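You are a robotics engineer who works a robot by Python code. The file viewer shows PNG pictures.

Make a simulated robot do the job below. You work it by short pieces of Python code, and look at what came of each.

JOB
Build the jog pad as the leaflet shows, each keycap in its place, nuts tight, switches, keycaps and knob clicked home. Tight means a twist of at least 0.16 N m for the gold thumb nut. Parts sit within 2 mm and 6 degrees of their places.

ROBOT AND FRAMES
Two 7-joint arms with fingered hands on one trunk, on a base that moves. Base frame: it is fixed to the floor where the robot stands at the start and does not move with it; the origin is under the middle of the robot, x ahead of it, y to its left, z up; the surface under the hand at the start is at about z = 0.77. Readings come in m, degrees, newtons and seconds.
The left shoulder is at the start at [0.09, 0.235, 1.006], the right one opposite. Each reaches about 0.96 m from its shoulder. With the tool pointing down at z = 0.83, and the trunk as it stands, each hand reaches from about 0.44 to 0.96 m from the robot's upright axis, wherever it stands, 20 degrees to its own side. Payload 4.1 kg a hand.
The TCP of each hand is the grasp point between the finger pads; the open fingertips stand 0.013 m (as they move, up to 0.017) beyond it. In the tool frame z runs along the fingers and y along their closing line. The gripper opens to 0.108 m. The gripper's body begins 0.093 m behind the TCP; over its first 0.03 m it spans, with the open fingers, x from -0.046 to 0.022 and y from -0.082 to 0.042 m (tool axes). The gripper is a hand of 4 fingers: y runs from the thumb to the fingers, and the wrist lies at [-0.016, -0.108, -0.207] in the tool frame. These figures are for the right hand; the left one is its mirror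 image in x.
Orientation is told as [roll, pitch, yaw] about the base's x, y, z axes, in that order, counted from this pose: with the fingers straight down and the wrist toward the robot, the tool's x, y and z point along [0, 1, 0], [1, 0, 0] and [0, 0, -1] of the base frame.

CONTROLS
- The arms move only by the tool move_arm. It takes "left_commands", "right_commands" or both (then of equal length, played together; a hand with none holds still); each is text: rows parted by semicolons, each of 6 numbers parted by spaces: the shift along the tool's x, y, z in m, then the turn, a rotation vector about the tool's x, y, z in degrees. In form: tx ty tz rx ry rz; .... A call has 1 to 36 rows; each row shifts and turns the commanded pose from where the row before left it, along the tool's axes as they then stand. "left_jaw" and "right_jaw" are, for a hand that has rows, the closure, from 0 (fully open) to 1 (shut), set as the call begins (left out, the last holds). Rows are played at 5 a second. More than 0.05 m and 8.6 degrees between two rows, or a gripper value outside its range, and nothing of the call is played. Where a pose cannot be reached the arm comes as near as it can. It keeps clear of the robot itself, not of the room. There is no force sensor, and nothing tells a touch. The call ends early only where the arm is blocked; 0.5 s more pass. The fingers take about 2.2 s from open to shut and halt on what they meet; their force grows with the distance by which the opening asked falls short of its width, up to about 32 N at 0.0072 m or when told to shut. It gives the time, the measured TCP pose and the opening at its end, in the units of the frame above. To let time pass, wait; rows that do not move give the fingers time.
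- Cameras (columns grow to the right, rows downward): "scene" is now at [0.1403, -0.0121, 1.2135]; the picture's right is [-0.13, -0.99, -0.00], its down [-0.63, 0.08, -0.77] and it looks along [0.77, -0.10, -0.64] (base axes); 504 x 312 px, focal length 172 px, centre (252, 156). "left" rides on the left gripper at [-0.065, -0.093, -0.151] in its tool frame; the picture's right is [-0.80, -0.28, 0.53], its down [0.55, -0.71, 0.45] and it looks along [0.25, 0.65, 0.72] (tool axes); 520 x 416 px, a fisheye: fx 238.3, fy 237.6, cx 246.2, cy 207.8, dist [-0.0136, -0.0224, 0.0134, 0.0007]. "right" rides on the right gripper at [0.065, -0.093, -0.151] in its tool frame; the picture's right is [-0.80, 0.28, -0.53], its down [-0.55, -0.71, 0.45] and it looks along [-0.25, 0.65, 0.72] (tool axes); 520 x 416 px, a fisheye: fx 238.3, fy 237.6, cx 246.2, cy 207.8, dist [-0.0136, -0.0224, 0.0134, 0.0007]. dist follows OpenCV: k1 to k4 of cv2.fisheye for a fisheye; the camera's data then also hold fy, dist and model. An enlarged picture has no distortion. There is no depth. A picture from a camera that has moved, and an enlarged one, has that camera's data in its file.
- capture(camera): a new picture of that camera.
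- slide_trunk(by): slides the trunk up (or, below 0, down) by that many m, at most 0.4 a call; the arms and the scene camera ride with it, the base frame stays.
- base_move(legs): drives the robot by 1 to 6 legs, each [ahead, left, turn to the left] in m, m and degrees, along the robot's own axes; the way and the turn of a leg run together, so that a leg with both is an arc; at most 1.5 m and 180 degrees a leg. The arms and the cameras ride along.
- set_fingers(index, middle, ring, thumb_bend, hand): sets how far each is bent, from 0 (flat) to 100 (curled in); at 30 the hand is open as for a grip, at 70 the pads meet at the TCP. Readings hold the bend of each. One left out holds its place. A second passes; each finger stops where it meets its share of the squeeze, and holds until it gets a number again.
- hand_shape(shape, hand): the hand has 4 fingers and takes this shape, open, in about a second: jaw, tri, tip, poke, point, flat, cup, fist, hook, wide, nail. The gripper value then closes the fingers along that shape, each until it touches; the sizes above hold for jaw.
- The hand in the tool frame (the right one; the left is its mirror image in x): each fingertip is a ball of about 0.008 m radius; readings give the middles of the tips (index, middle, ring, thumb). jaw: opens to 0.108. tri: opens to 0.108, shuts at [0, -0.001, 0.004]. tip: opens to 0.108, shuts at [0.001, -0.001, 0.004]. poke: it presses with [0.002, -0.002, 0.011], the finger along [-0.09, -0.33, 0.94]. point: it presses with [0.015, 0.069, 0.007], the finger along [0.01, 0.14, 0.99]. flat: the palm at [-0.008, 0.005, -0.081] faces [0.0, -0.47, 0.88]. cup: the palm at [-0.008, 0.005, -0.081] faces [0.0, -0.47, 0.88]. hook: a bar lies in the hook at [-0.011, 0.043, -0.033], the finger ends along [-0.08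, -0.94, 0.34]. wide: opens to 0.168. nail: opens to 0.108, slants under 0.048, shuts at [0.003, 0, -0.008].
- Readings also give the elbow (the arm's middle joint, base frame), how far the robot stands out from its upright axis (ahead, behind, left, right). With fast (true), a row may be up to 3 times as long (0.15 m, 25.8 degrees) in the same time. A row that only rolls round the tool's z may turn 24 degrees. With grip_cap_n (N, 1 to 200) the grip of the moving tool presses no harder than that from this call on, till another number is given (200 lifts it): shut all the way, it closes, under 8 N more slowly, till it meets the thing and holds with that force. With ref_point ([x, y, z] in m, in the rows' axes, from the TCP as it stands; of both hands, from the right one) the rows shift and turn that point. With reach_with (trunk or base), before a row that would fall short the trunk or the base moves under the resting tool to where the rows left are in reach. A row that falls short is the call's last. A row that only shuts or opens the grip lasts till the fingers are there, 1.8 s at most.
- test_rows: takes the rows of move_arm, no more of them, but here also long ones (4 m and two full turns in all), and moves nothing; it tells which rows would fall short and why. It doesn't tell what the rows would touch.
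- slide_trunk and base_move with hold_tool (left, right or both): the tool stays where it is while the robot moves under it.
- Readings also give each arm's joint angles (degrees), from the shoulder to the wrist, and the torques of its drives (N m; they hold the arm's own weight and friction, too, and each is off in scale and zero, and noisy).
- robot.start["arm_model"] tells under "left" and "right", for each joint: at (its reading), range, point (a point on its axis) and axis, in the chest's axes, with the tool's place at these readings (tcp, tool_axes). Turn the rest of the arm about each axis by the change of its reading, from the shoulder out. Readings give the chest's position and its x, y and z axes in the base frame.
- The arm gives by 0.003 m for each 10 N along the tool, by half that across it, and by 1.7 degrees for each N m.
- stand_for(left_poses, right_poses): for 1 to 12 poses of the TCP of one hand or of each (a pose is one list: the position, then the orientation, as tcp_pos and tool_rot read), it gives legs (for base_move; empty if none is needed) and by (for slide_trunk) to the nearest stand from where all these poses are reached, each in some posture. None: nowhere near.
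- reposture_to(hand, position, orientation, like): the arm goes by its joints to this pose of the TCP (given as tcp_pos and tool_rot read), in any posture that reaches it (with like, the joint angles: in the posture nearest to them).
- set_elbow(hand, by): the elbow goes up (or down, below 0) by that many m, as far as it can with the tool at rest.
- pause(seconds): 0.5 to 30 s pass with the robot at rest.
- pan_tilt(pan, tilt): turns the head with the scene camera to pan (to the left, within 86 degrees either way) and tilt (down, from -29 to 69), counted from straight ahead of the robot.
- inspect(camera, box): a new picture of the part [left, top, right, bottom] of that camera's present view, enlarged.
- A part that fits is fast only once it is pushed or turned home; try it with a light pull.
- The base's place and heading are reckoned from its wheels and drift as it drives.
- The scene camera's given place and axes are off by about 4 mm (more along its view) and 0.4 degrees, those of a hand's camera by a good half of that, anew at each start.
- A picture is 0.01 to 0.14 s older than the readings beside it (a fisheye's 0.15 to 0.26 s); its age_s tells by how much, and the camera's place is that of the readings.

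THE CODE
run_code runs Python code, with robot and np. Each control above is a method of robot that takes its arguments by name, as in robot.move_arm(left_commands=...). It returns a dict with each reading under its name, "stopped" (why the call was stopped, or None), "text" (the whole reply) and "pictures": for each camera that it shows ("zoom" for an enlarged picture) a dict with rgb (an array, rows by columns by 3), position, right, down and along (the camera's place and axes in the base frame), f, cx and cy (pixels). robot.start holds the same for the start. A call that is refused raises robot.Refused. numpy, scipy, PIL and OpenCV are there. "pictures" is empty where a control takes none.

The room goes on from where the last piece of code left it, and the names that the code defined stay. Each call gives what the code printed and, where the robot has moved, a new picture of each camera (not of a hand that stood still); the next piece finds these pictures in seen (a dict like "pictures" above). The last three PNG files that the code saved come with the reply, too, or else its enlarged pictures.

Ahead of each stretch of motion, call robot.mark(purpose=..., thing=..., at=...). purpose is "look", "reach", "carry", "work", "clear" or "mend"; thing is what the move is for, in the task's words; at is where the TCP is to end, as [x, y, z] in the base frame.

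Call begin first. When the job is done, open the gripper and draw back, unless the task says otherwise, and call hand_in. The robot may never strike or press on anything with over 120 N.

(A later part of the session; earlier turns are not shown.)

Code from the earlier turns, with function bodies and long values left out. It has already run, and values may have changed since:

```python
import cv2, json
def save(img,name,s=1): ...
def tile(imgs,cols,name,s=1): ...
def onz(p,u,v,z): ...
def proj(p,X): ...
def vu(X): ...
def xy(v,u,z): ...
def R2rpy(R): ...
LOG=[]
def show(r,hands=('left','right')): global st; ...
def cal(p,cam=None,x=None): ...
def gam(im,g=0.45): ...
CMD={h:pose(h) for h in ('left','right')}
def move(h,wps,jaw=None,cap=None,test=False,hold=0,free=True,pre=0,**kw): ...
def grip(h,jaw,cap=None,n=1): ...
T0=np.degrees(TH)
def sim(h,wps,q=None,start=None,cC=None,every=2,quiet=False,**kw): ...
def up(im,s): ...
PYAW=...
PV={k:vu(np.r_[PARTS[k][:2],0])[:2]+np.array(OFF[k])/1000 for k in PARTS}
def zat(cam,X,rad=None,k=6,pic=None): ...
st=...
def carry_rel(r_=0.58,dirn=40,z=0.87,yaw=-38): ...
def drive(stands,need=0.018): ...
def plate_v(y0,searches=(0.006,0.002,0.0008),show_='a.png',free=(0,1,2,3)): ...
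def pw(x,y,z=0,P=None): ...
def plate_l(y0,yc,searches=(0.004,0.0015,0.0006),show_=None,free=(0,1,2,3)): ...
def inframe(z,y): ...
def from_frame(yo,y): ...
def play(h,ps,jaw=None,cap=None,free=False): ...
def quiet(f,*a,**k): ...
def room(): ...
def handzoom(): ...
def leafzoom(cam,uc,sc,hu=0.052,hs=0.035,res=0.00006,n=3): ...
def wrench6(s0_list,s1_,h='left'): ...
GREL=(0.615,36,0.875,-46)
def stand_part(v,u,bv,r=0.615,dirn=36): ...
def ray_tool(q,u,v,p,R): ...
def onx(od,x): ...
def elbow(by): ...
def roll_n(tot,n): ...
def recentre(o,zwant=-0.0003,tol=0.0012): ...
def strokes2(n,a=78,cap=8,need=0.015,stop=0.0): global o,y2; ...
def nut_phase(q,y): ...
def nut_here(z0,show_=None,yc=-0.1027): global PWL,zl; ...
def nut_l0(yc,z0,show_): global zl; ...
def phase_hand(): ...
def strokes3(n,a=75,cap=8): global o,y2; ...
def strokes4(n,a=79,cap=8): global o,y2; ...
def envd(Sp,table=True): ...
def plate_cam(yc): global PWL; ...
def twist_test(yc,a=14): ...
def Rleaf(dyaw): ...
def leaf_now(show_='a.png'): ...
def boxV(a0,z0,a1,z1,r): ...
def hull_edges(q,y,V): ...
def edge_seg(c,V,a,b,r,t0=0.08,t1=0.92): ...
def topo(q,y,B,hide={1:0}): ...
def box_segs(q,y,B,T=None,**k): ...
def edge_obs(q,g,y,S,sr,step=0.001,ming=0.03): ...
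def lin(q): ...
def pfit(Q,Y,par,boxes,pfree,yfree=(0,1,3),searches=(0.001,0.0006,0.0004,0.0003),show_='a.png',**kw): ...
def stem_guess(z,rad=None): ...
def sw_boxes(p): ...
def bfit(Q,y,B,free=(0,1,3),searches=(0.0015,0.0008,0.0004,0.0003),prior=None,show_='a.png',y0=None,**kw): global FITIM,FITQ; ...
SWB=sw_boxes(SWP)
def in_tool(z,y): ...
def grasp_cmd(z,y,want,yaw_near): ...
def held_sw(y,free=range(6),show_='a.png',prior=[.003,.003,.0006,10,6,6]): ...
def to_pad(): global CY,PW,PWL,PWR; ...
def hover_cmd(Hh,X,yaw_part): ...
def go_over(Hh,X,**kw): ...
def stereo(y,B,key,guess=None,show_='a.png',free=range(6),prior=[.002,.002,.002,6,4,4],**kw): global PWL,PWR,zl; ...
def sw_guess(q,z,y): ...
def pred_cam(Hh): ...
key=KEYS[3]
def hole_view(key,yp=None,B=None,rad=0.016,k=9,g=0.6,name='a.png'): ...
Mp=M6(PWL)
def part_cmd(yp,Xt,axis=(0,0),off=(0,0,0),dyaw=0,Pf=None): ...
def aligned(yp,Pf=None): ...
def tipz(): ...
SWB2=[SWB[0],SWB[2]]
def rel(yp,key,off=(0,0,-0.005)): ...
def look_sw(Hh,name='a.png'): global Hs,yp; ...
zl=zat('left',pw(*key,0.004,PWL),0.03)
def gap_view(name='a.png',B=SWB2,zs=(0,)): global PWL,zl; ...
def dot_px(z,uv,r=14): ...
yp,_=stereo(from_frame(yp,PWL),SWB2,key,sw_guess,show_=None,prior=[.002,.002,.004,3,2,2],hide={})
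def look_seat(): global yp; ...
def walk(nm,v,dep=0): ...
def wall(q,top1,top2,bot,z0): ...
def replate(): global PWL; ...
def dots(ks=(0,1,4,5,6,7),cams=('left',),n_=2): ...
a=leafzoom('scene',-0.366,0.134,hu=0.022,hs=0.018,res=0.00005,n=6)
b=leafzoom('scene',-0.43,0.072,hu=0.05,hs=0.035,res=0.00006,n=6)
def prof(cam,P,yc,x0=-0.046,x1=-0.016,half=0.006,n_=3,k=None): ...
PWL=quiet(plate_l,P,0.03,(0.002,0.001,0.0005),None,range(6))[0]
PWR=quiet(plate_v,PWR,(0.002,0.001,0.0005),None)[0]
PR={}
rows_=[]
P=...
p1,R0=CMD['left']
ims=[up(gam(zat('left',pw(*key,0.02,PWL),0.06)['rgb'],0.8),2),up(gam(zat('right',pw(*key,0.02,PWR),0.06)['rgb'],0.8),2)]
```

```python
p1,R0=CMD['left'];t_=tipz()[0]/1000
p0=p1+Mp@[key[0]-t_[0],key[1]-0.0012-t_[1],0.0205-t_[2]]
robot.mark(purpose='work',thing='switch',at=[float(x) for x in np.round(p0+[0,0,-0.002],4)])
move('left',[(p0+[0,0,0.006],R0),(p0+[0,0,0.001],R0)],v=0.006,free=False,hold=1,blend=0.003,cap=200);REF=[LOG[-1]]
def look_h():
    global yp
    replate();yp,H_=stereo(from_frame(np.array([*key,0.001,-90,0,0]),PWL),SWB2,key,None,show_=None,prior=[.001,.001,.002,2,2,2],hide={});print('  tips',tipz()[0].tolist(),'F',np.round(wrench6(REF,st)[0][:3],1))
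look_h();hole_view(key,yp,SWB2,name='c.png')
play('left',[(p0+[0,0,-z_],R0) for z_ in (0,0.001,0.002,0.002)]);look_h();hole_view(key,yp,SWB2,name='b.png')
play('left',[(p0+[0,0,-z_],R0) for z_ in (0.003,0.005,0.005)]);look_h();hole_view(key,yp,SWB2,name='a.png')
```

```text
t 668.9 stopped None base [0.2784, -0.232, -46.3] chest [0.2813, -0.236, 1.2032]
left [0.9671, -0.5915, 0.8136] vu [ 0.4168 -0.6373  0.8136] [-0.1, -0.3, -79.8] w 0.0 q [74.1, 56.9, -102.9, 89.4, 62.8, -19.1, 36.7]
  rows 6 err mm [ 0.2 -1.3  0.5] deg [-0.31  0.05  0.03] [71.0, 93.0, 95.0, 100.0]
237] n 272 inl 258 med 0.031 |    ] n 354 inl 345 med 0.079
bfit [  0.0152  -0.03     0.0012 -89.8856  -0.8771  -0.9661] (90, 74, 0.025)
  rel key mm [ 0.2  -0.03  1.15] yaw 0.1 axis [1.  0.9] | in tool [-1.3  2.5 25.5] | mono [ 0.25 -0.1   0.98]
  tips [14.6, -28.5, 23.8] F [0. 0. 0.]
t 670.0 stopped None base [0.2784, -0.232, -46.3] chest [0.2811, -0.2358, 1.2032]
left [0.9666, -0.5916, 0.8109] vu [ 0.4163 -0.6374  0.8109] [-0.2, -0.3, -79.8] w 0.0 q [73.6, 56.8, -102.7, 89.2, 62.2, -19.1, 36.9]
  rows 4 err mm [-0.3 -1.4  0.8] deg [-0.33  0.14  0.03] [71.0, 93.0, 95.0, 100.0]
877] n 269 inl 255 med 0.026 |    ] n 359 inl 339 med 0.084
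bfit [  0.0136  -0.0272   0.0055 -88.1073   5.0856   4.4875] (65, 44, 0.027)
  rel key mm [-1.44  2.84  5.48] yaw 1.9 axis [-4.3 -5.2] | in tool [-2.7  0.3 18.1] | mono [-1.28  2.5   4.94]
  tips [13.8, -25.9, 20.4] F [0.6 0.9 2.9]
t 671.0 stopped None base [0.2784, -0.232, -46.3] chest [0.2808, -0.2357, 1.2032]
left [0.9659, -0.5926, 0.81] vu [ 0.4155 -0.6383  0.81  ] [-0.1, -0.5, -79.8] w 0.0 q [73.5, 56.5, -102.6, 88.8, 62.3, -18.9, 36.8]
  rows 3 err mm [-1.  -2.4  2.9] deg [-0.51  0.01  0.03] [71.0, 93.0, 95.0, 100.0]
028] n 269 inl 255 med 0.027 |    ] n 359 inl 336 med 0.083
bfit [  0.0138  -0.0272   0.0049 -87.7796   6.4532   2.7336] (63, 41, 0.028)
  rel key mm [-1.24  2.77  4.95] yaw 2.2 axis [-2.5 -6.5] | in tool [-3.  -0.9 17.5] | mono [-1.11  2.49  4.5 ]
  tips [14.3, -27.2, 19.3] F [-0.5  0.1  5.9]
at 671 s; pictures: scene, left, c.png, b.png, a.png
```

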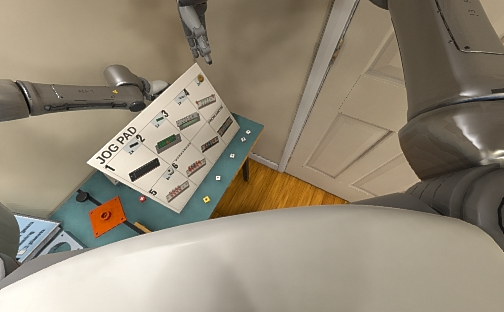

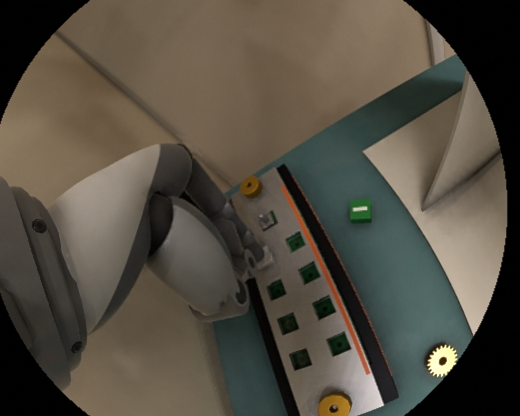

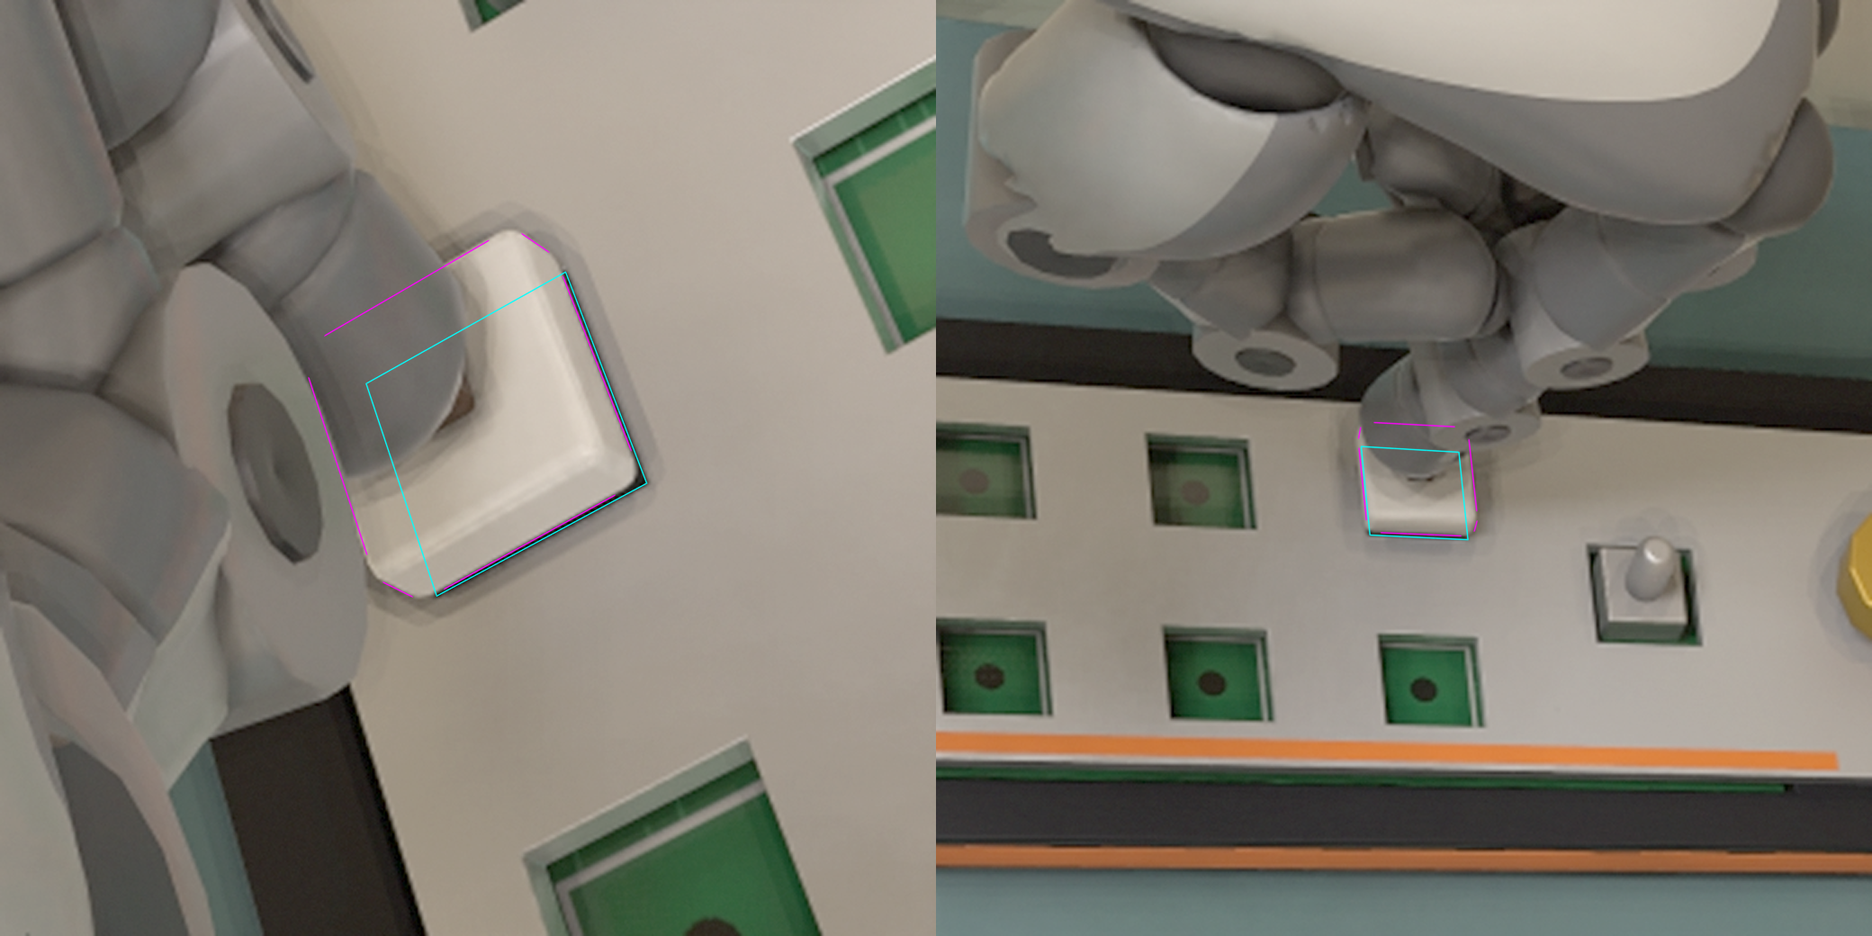

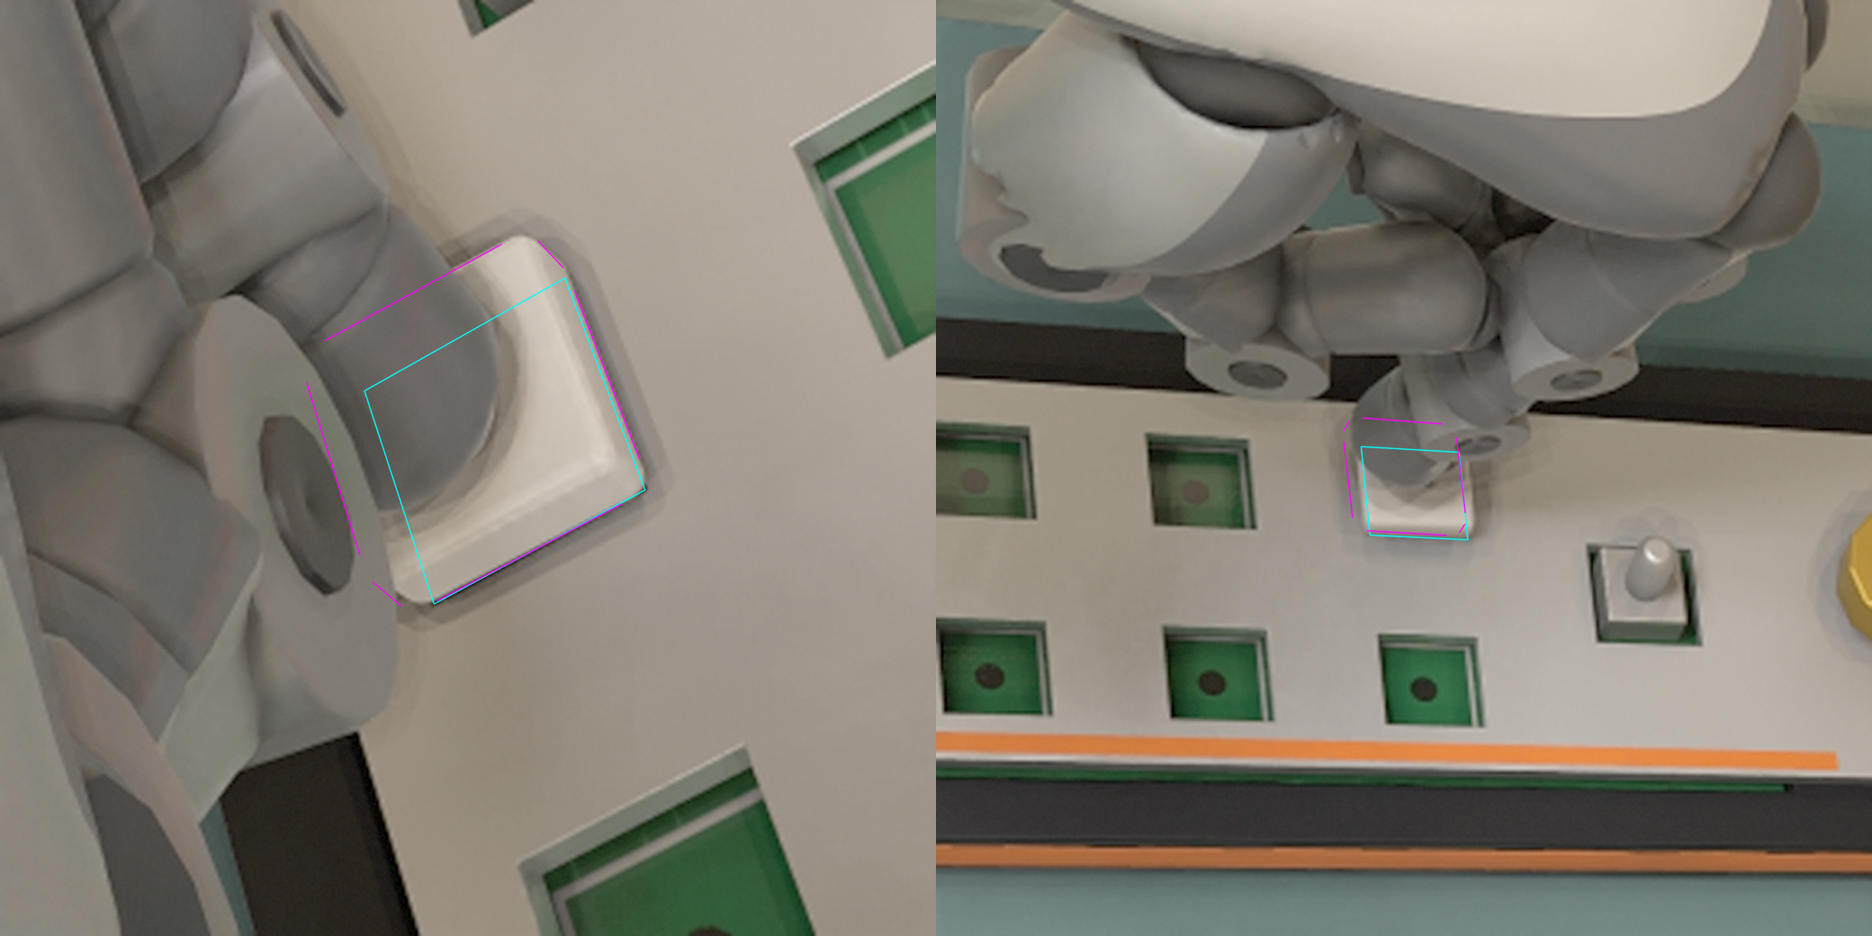

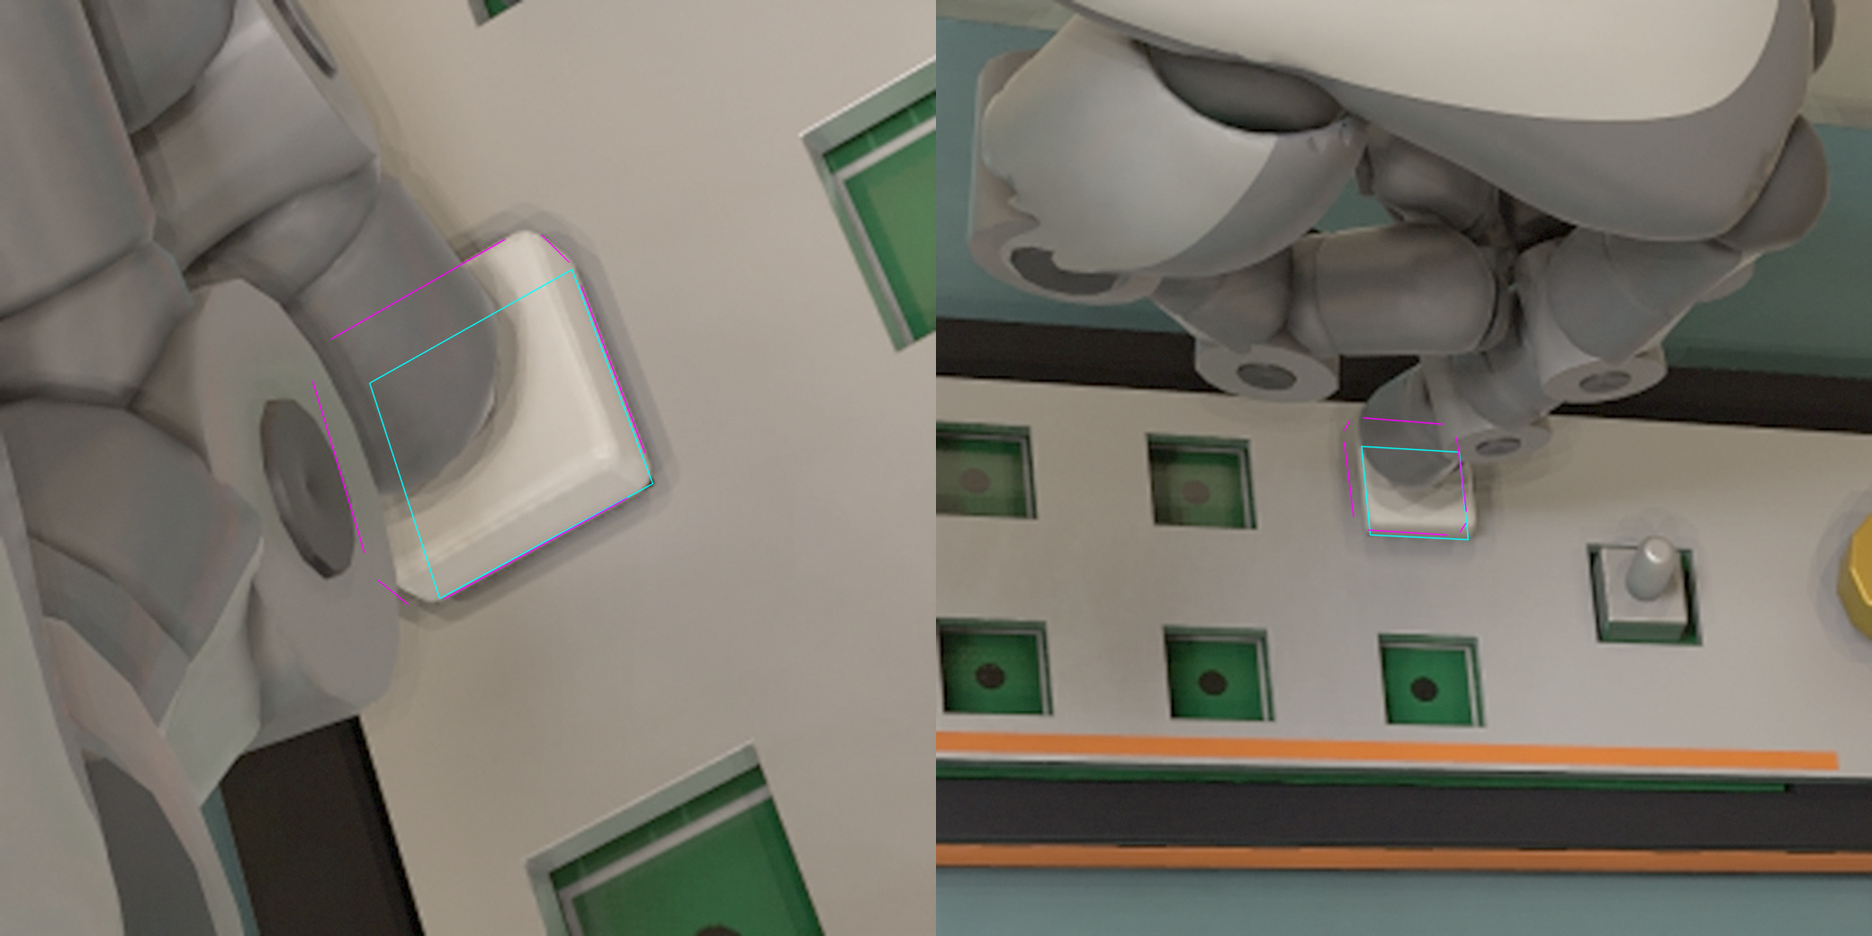

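```python
def seat_fit(z0=0.0005,show_=None,free=(0,1,2,3)):
    global PWL,PWR,zl,yp
    replate();PWL=quiet(plate_l,PWL,key[1],(0.001,0.0008,0.0005),None,range(6))[0];PWR=quiet(plate_v,PWR,(0.004,0.0015,0.0008),None)[0]
    zl=zat('left',pw(*key,0.004,PWL),0.03);zr=zat('right',pw(*key,0.004,PWR),k=9);Q=[inframe(zl,PWL),inframe(zr,PWR)]
    yp=quiet(bfit,Q,np.array([*key,z0,-90,0,0]),SWB2[:1],free=free,prior=[.0005,.0005,.002,2,1,1],searches=(0.0005,0.0004,0.0003),show_=show_,hide={})[0]
    print('  seat',np.round((yp[:3]-[*key,0])*1000,2),np.round(yp[3:],1),FITQ,'tip',tipz()[0].tolist(),'F',np.round(wrench6(REF,st)[0][:3],1))
seat_fit()
for zz in (0.010,0.015,0.020):
    p1=CMD['left'][0];play('left',[(p1+(p0+[0,0,-zz]-p1)*s_,R0) for s_ in (0.4,0.8,1,1)]);seat_fit(show_='a.png')
```

```text
seat [ 0.14 -0.09  0.24] [-89.7   0.    0. ] (73, 49, 0.038) tip [14.3, -27.2, 19.3] F [-0.5  0.1  5.9]
t 672.1 stopped None base [0.2784, -0.232, -46.3] chest [0.2799, -0.2351, 1.2031]
left [0.9681, -0.5925, 0.8075] vu [ 0.4177 -0.6384  0.8075] [-0.1, -0.6, -79.8] w 0.0 q [73.1, 56.4, -102.4, 88.5, 62.0, -18.7, 36.8]
  rows 4 err mm [ 1.2 -2.3  5.4] deg [-0.61 -0.01  0.03] [71.0, 93.0, 95.0, 100.0]
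  seat [-0.07  0.28  0.98] [-89.7   0.    0. ] (76, 51, 0.059) tip [13.7, -26.6, 19.2] F [-1.1 -2.8 11.5]
t 673.4 stopped None base [0.2784, -0.232, -46.3] chest [0.2806, -0.2335, 1.203]
left [0.9671, -0.5942, 0.8095] vu [ 0.4165 -0.64    0.8095] [-0.1, -0.7, -79.8] w 0.0 q [73.1, 56.1, -102.4, 88.0, 62.2, -18.5, 36.6]
  rows 4 err mm [ 0.2 -4.  12.4] deg [-0.71 -0.03  0.03] [71.0, 93.0, 95.0, 100.0]
  seat [ 0.12 -0.07  0.12] [-89.7   0.    0. ] (76, 45, 0.06) tip [13.9, -27.5, 18.9] F [-1.3 -0.9 22.1]
t 674.3 stopped None base [0.2784, -0.232, -46.3] chest [0.2786, -0.2324, 1.2031]
left [0.9667, -0.5939, 0.809] vu [ 0.4162 -0.6396  0.809 ] [0.0, -1.0, -79.8] w 0.0 q [72.9, 55.9, -102.3, 87.5, 62.3, -18.3, 36.4]
  rows 4 err mm [-0.2 -3.7 16.9] deg [-0.98 -0.18  0.03] [72.0, 93.0, 95.0, 100.0]
  seat [0.03 0.07 0.39] [-89.7   0.    0. ] (76, 52, 0.065) tip [13.9, -26.5, 18.9] F [-2.   0.7 30.6]
at 674 s; pictures: scene, a.png
```

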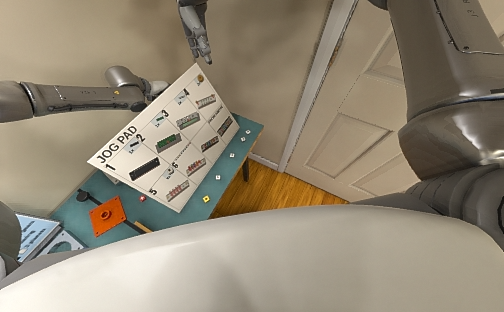

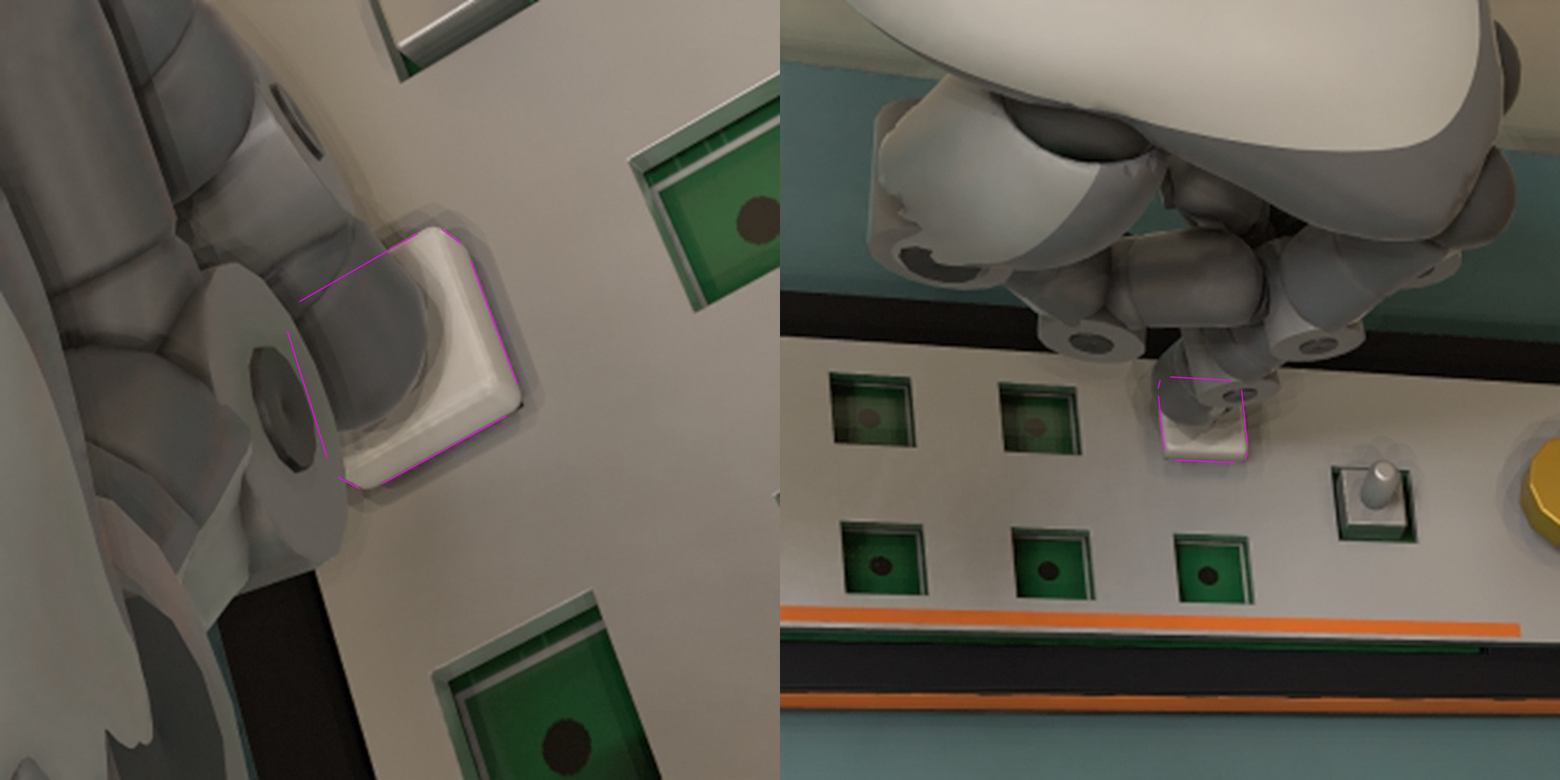

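```python
p1=CMD['left'][0];play('left',[(p1+(p0+[0,0,-0.027]-p1)*s_,R0) for s_ in (0.35,0.7,1,1,1,1)]);seat_fit(show_='b.png')
p1=CMD['left'][0];play('left',[(p1+(p0+[0,0,0.004]-p1)*s_,R0) for s_ in (0.15,0.3,0.45,0.6,0.75,0.88,1,1)]);seat_fit(0.0008,show_='a.png')
```

```text
t 676.0 stopped None base [0.2784, -0.232, -46.3] chest [0.2766, -0.2328, 1.2041]
left [0.9683, -0.596, 0.808] vu [ 0.4175 -0.6419  0.808 ] [0.1, -1.2, -79.9] w 0.0 q [72.9, 55.5, -102.4, 86.8, 62.9, -17.9, 35.8]
  rows 6 err mm [ 1.4 -5.8 22.9] deg [-1.16 -0.31 -0.07] [72.0, 93.0, 95.0, 100.0]
  seat [0.04 0.02 0.44] [-89.7   0.    0. ] (73, 48, 0.044) tip [13.7, -27.5, 18.1] F [-1.6  1.3 43. ]
t 678.0 stopped None base [0.2784, -0.232, -46.3] chest [0.2827, -0.2364, 1.2018]
left [0.967, -0.5921, 0.8157] vu [ 0.4167 -0.6379  0.8157] [-0.2, -0.2, -79.9] w 0.0 q [74.0, 57.2, -102.2, 89.7, 63.1, -19.8, 36.2]
  rows 8 err mm [ 0.1 -1.9 -0.4] deg [-0.23  0.16 -0.07] [71.0, 93.0, 95.0, 100.0]
  seat [ 0.21 -0.17 -0.1 ] [-90.   0.   0.] (84, 63, 0.04) tip [15.4, -28.2, 26.3] F [ 0.1 -0.2  0.2]
at 678 s; pictures: scene, left, b.png, a.png
```

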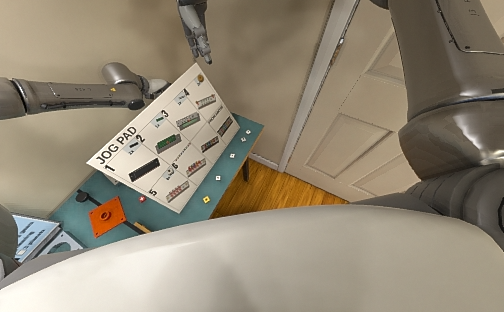

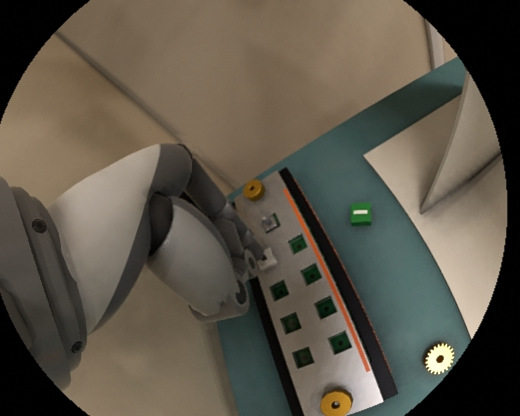

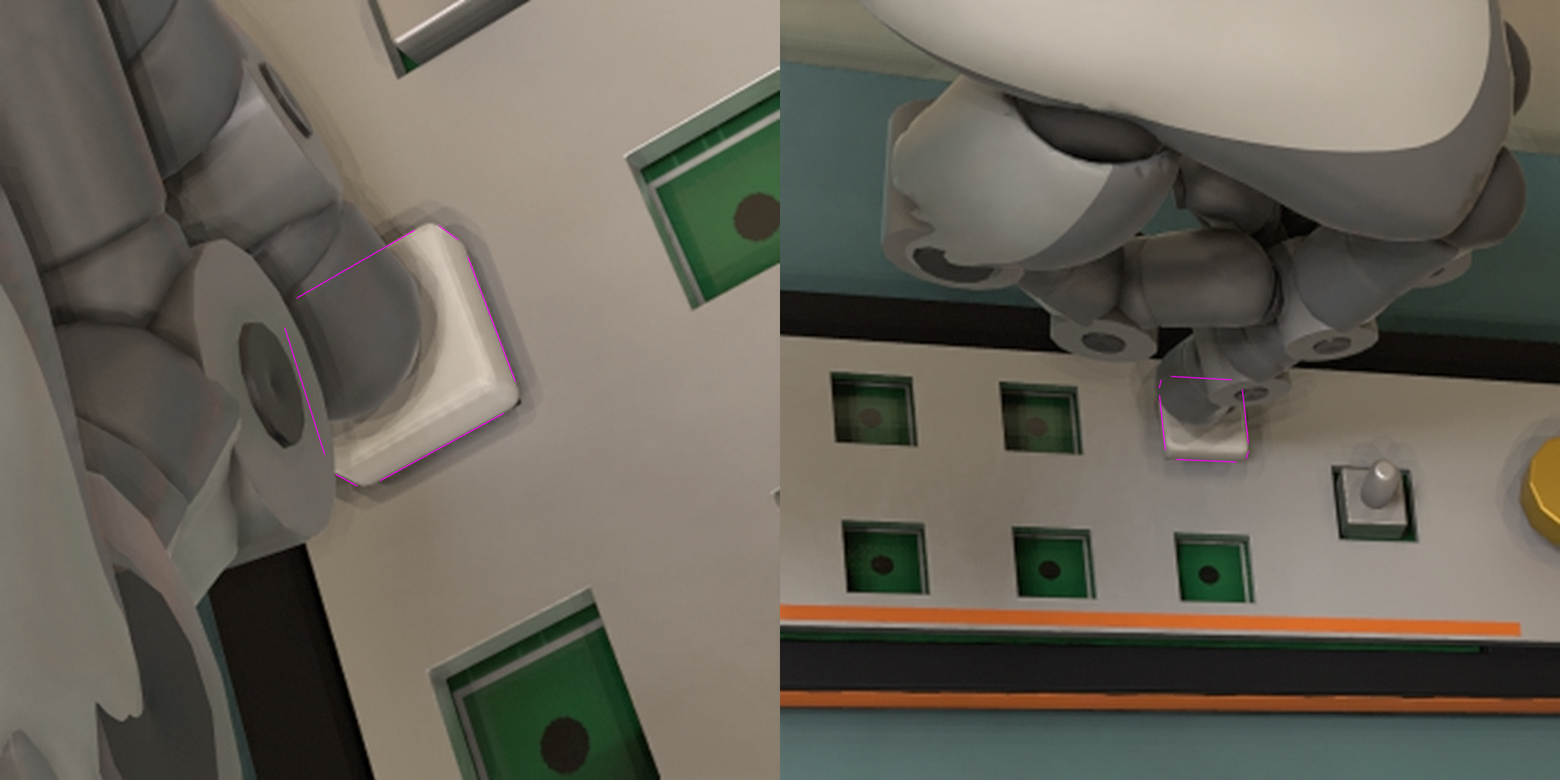

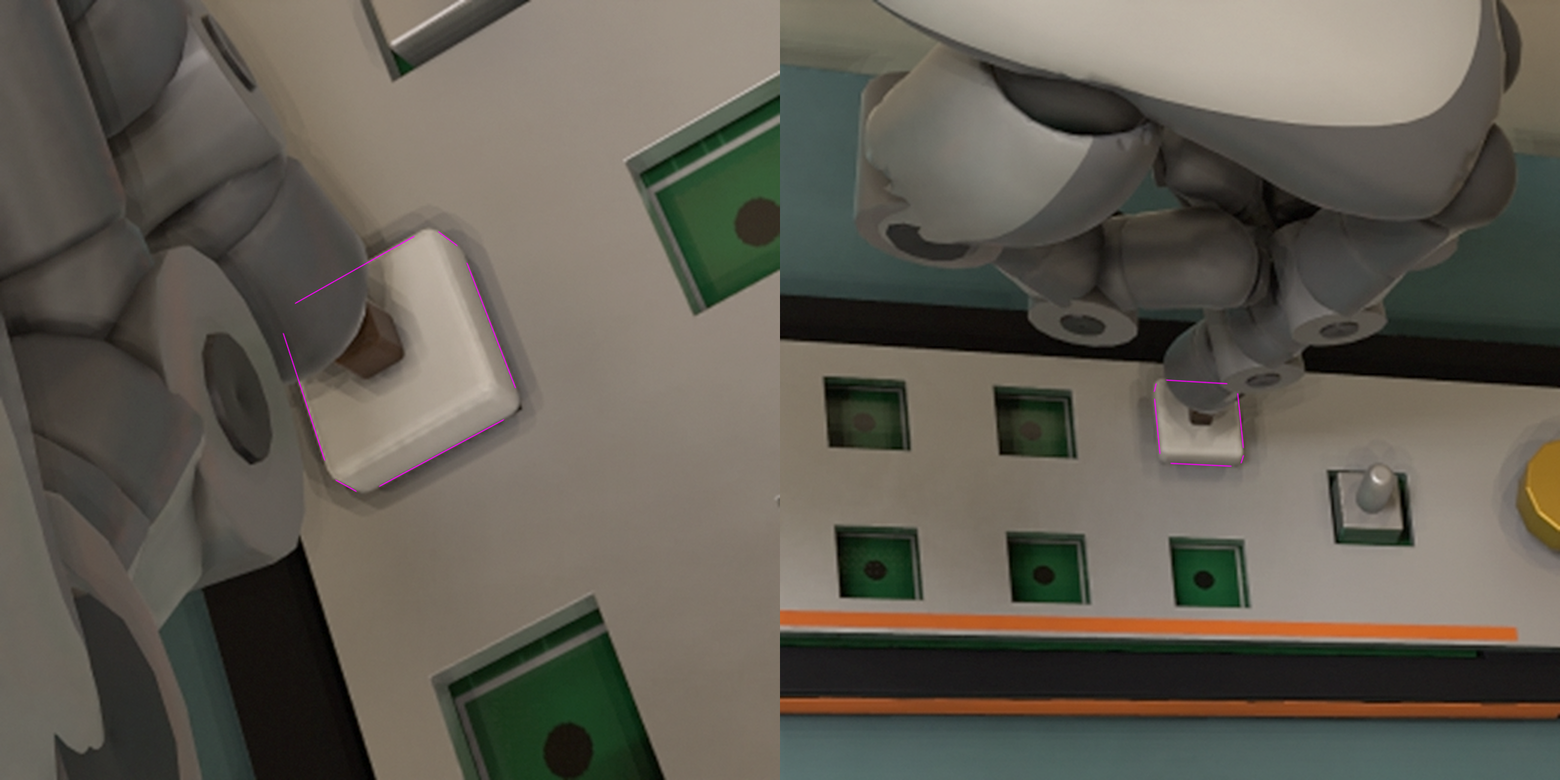

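```python
FILLED=[3]
def fl(X): return [float(x) for x in np.round(X,4)]
def leave_pad(name,thing,jaw=None,cap=None,zup=0.836):
    robot.mark(purpose='reach',thing=thing,at=fl(xy(*PV[name],0.785)))
    p,R=CMD['left'];w=[(np.r_[p[:2],max(zup,p[2]+0.01)],R),carry_rel(*GREL)];sim('left',w,v=0.04,w=6,blend=0.025,quiet=True)
    move('left',w,v=0.04,w=6,blend=0.025,jaw=jaw,cap=cap);print(room())
def find_sw(name,z0=0.7762,X=None,show_='a.png'):
    X=xy(*PV[name],z0+0.004) if X is None else X;z=zat('left',X,0.025);q=cal(z);c=onz(q,*stem_guess(z),z0+0.0087)
    best=None
    for dy in (0,-12,12):
        y=quiet(bfit,[q],np.r_[c[:2],z0,T0+PYAW[name]+dy,0,0],SWB,show_=None)[0]
        if best is None or FITQ[1]>best[0]: best=(FITQ[1],y)
        if FITQ[1]>0.8*FITQ[0] and FITQ[0]>70: break
    y=bfit([q],best[1],SWB,show_=show_,searches=(0.0006,0.0003));print('  vu',np.round(vu(y[:3]),4),'table yaw %.1f'%(y[3]-T0));return y,z
leave_pad('s2','switch')
show(robot.hand_shape(shape='tip',hand='left'),('left',))
drive([stand_part(*PV['s2'],-0.285)])
ys,z=find_sw('s2')
save(up(gam(zat('left',ys[:3],0.08)['rgb'],0.8),2),'b.png',1)
for yn_ in (-70,20):
    tg=grasp_cmd(z,ys,[0,-0.003,0.009],yn_+T0);print(R2rpy(tg[1]));sim('left',[(tg[0]+[0,0,0.012],tg[1])],v=0.03,w=6,quiet=True)
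```

```text
rows 9 worst (0.035, 'back', 1, 0) end [  76   95 -112  129   59  -14   20] 
t 680.5 stopped None base [0.2784, -0.232, -46.3] chest [0.2808, -0.2342, 1.2037]
left [0.8849, -0.3427, 0.8755] vu [ 0.3604 -0.3814  0.8755] [0.0, -0.1, -92.3] w 0.0 q [73.3, 94.5, -110.2, 128.4, 58.6, -14.1, 19.6]
  rows 9 err mm [ 1.4 -0.7  0.5] deg [-0.1  0.   0. ] [71.0, 93.0, 95.0, 100.0]
(0.043, 'leaf')
t 681.4 stopped None base [0.2784, -0.232, -46.3] chest [0.2808, -0.2342, 1.2037]
left [0.8844, -0.3431, 0.8755] vu [ 0.3599 -0.3818  0.8755] [0.0, -0.1, -92.3] w 0.1023 q [73.2, 94.5, -110.1, 128.5, 58.4, -14.2, 19.8]
base clearance {'left': (0.042, 'chart', 0, 0.5), 'right': (0.066, 'leaf', 0, 0.2)}
t 684.6 stopped None base [0.2205, -0.1755, 8.2] chest [0.2222, -0.1749, 1.2042]
left [0.6605, 0.2517, 0.8742] vu [0.1978 0.2328 0.8742] [0.1, -0.1, -37.7] w 0.1036 q [73.2, 94.5, -110.1, 128.5, 58.5, -14.2, 19.8]
bfit [ 0.6573  0.2524  0.7762 21.7291  0.      0.    ] (76, 73, 0.024)
  vu [0.1946 0.2338 0.7762] table yaw 15.9
[  0.       0.     -68.3198]
rows 8 worst (0.143, 'table', 1, 7) end [  68   82 -100  112  125  -27  -66] 
[ 0.      0.     21.6802]
rows 12 worst (0.115, 'table', 0, 11) end [ 37  80 -81 129  10 -61 103]
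at 685 s; pictures: scene, right, left, a.png, b.png
```

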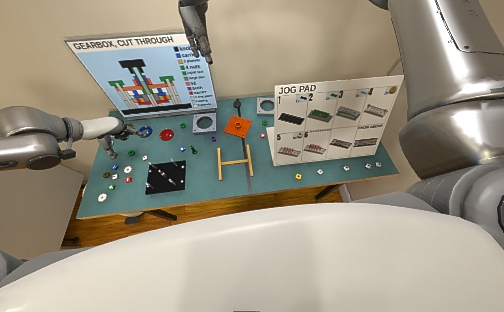

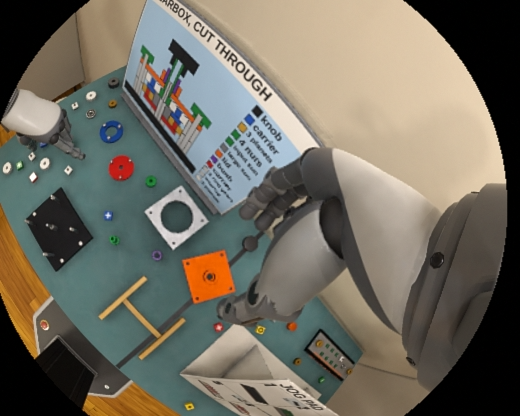

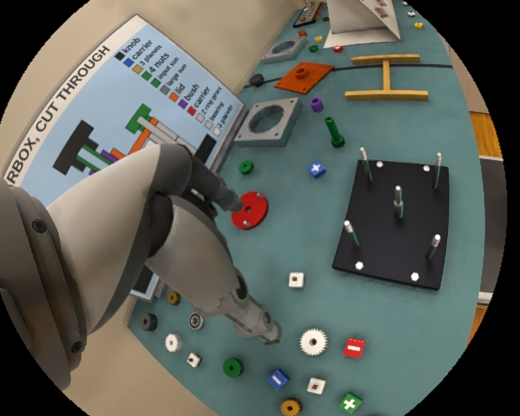

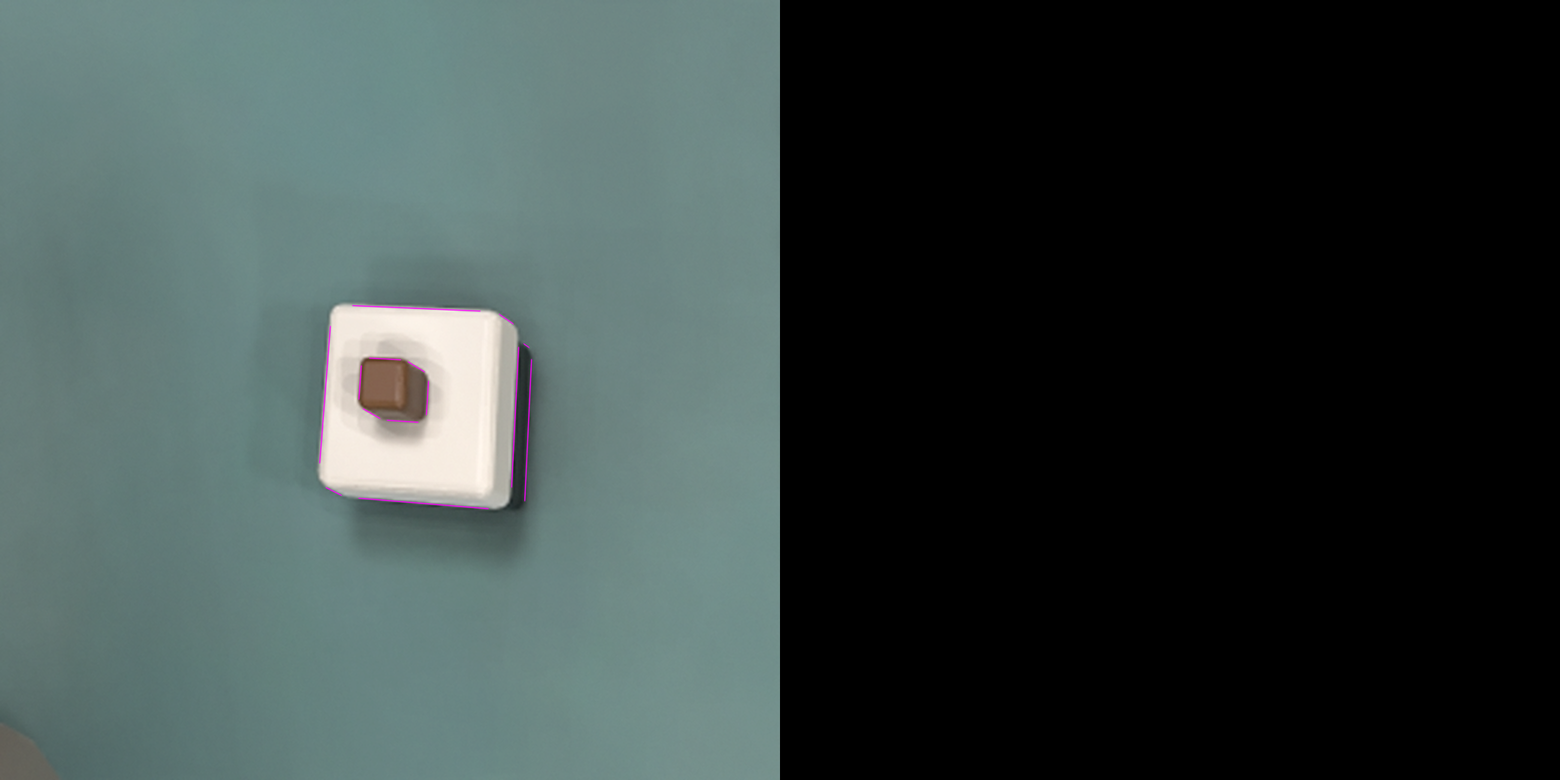

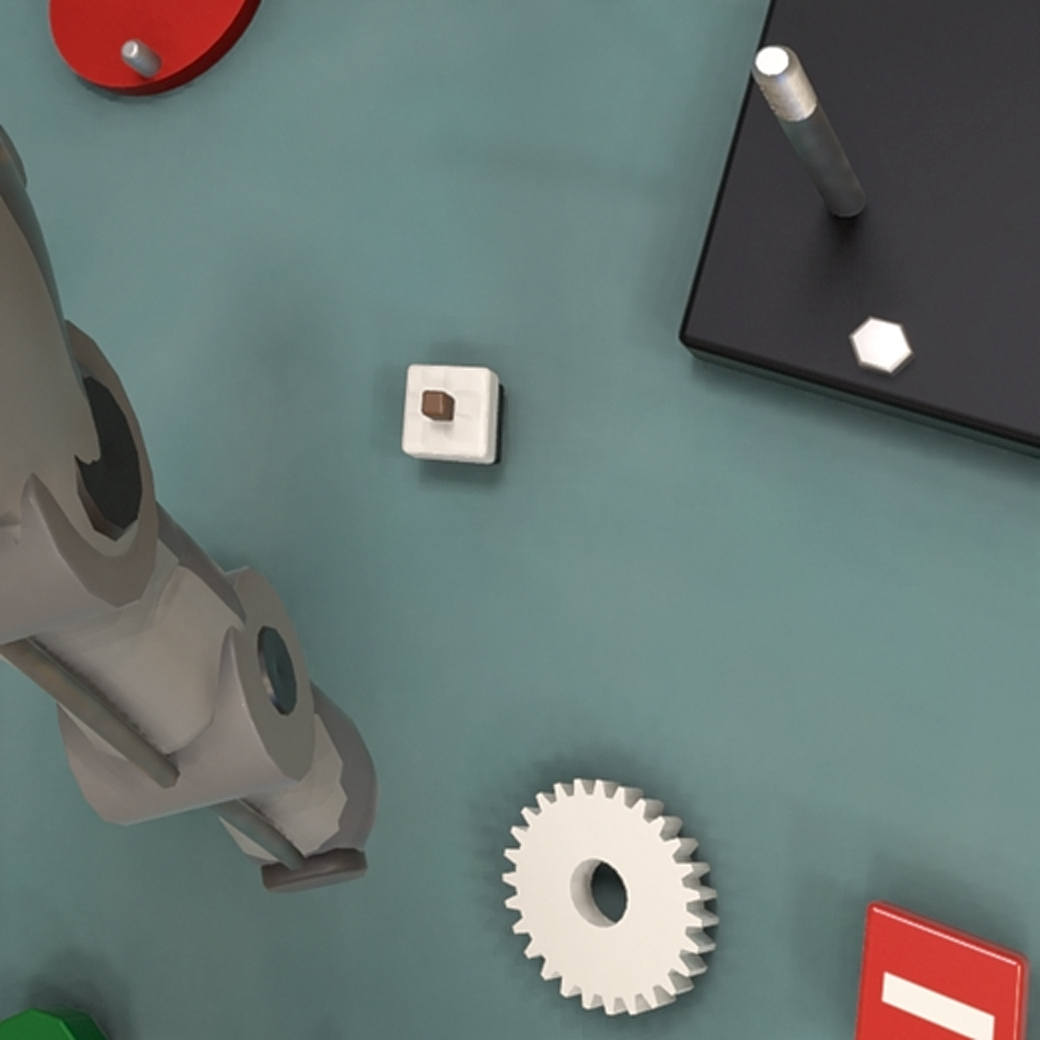

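```python
CAPV={}
for nm in ('redm','bluem','greenp','bluep'):
    CAPV[nm]=[zat('left',xy(*PV[nm],0.776),0.022),zat('scene',xy(*PV[nm],0.776),0.04)]
WS=[0,-0.003,0.009]
def down_to_sw(y,z,yaw_near,w=5,jaw=0.76):
    tg=grasp_cmd(z,y,WS,yaw_near);robot.mark(purpose='reach',thing='switch',at=fl(tg[0]))
    move('left',[(tg[0]+[0,0,0.035],tg[1]),(tg[0]+[0,0,0.009],tg[1])],v=0.025,w=w,blend=0.02,jaw=jaw,cap=6,free=False,hold=1)
    z=zat('left',y[:3]+[0,0,0.004],0.03);y=bfit([cal(z)],sw_guess(cal(z),z,y) if 0 else y,SWB,show_='a.png');print('  in tool',np.round(in_tool(z,y)[0]*1000,1),in_tool(z,y)[2],st['left_width']);return y,z
ys,z=down_to_sw(ys,z,-68)
```

```text
t 687.7 stopped None base [0.2205, -0.1755, 8.2] chest [0.223, -0.175, 1.2053]
left [0.6597, 0.2512, 0.7949] vu [0.1969 0.2323 0.7949] [-0.1, -0.2, -68.3] w 0.0254 q [65.5, 82.5, -97.5, 111.2, 124.7, -27.8, -66.3]
  rows 11 err mm [0.2 1.8 1.4] deg [-0.22  0.02  0.02] [61.0, 93.0, 95.0, 61.0]
bfit [ 0.6582  0.2546  0.7762 21.8561  0.      0.    ] (73, 68, 0.037)
  in tool [ 0.2 -3.9 17.5] 0.05084205653753315 0.0254
at 688 s; pictures: scene, left, a.png
```

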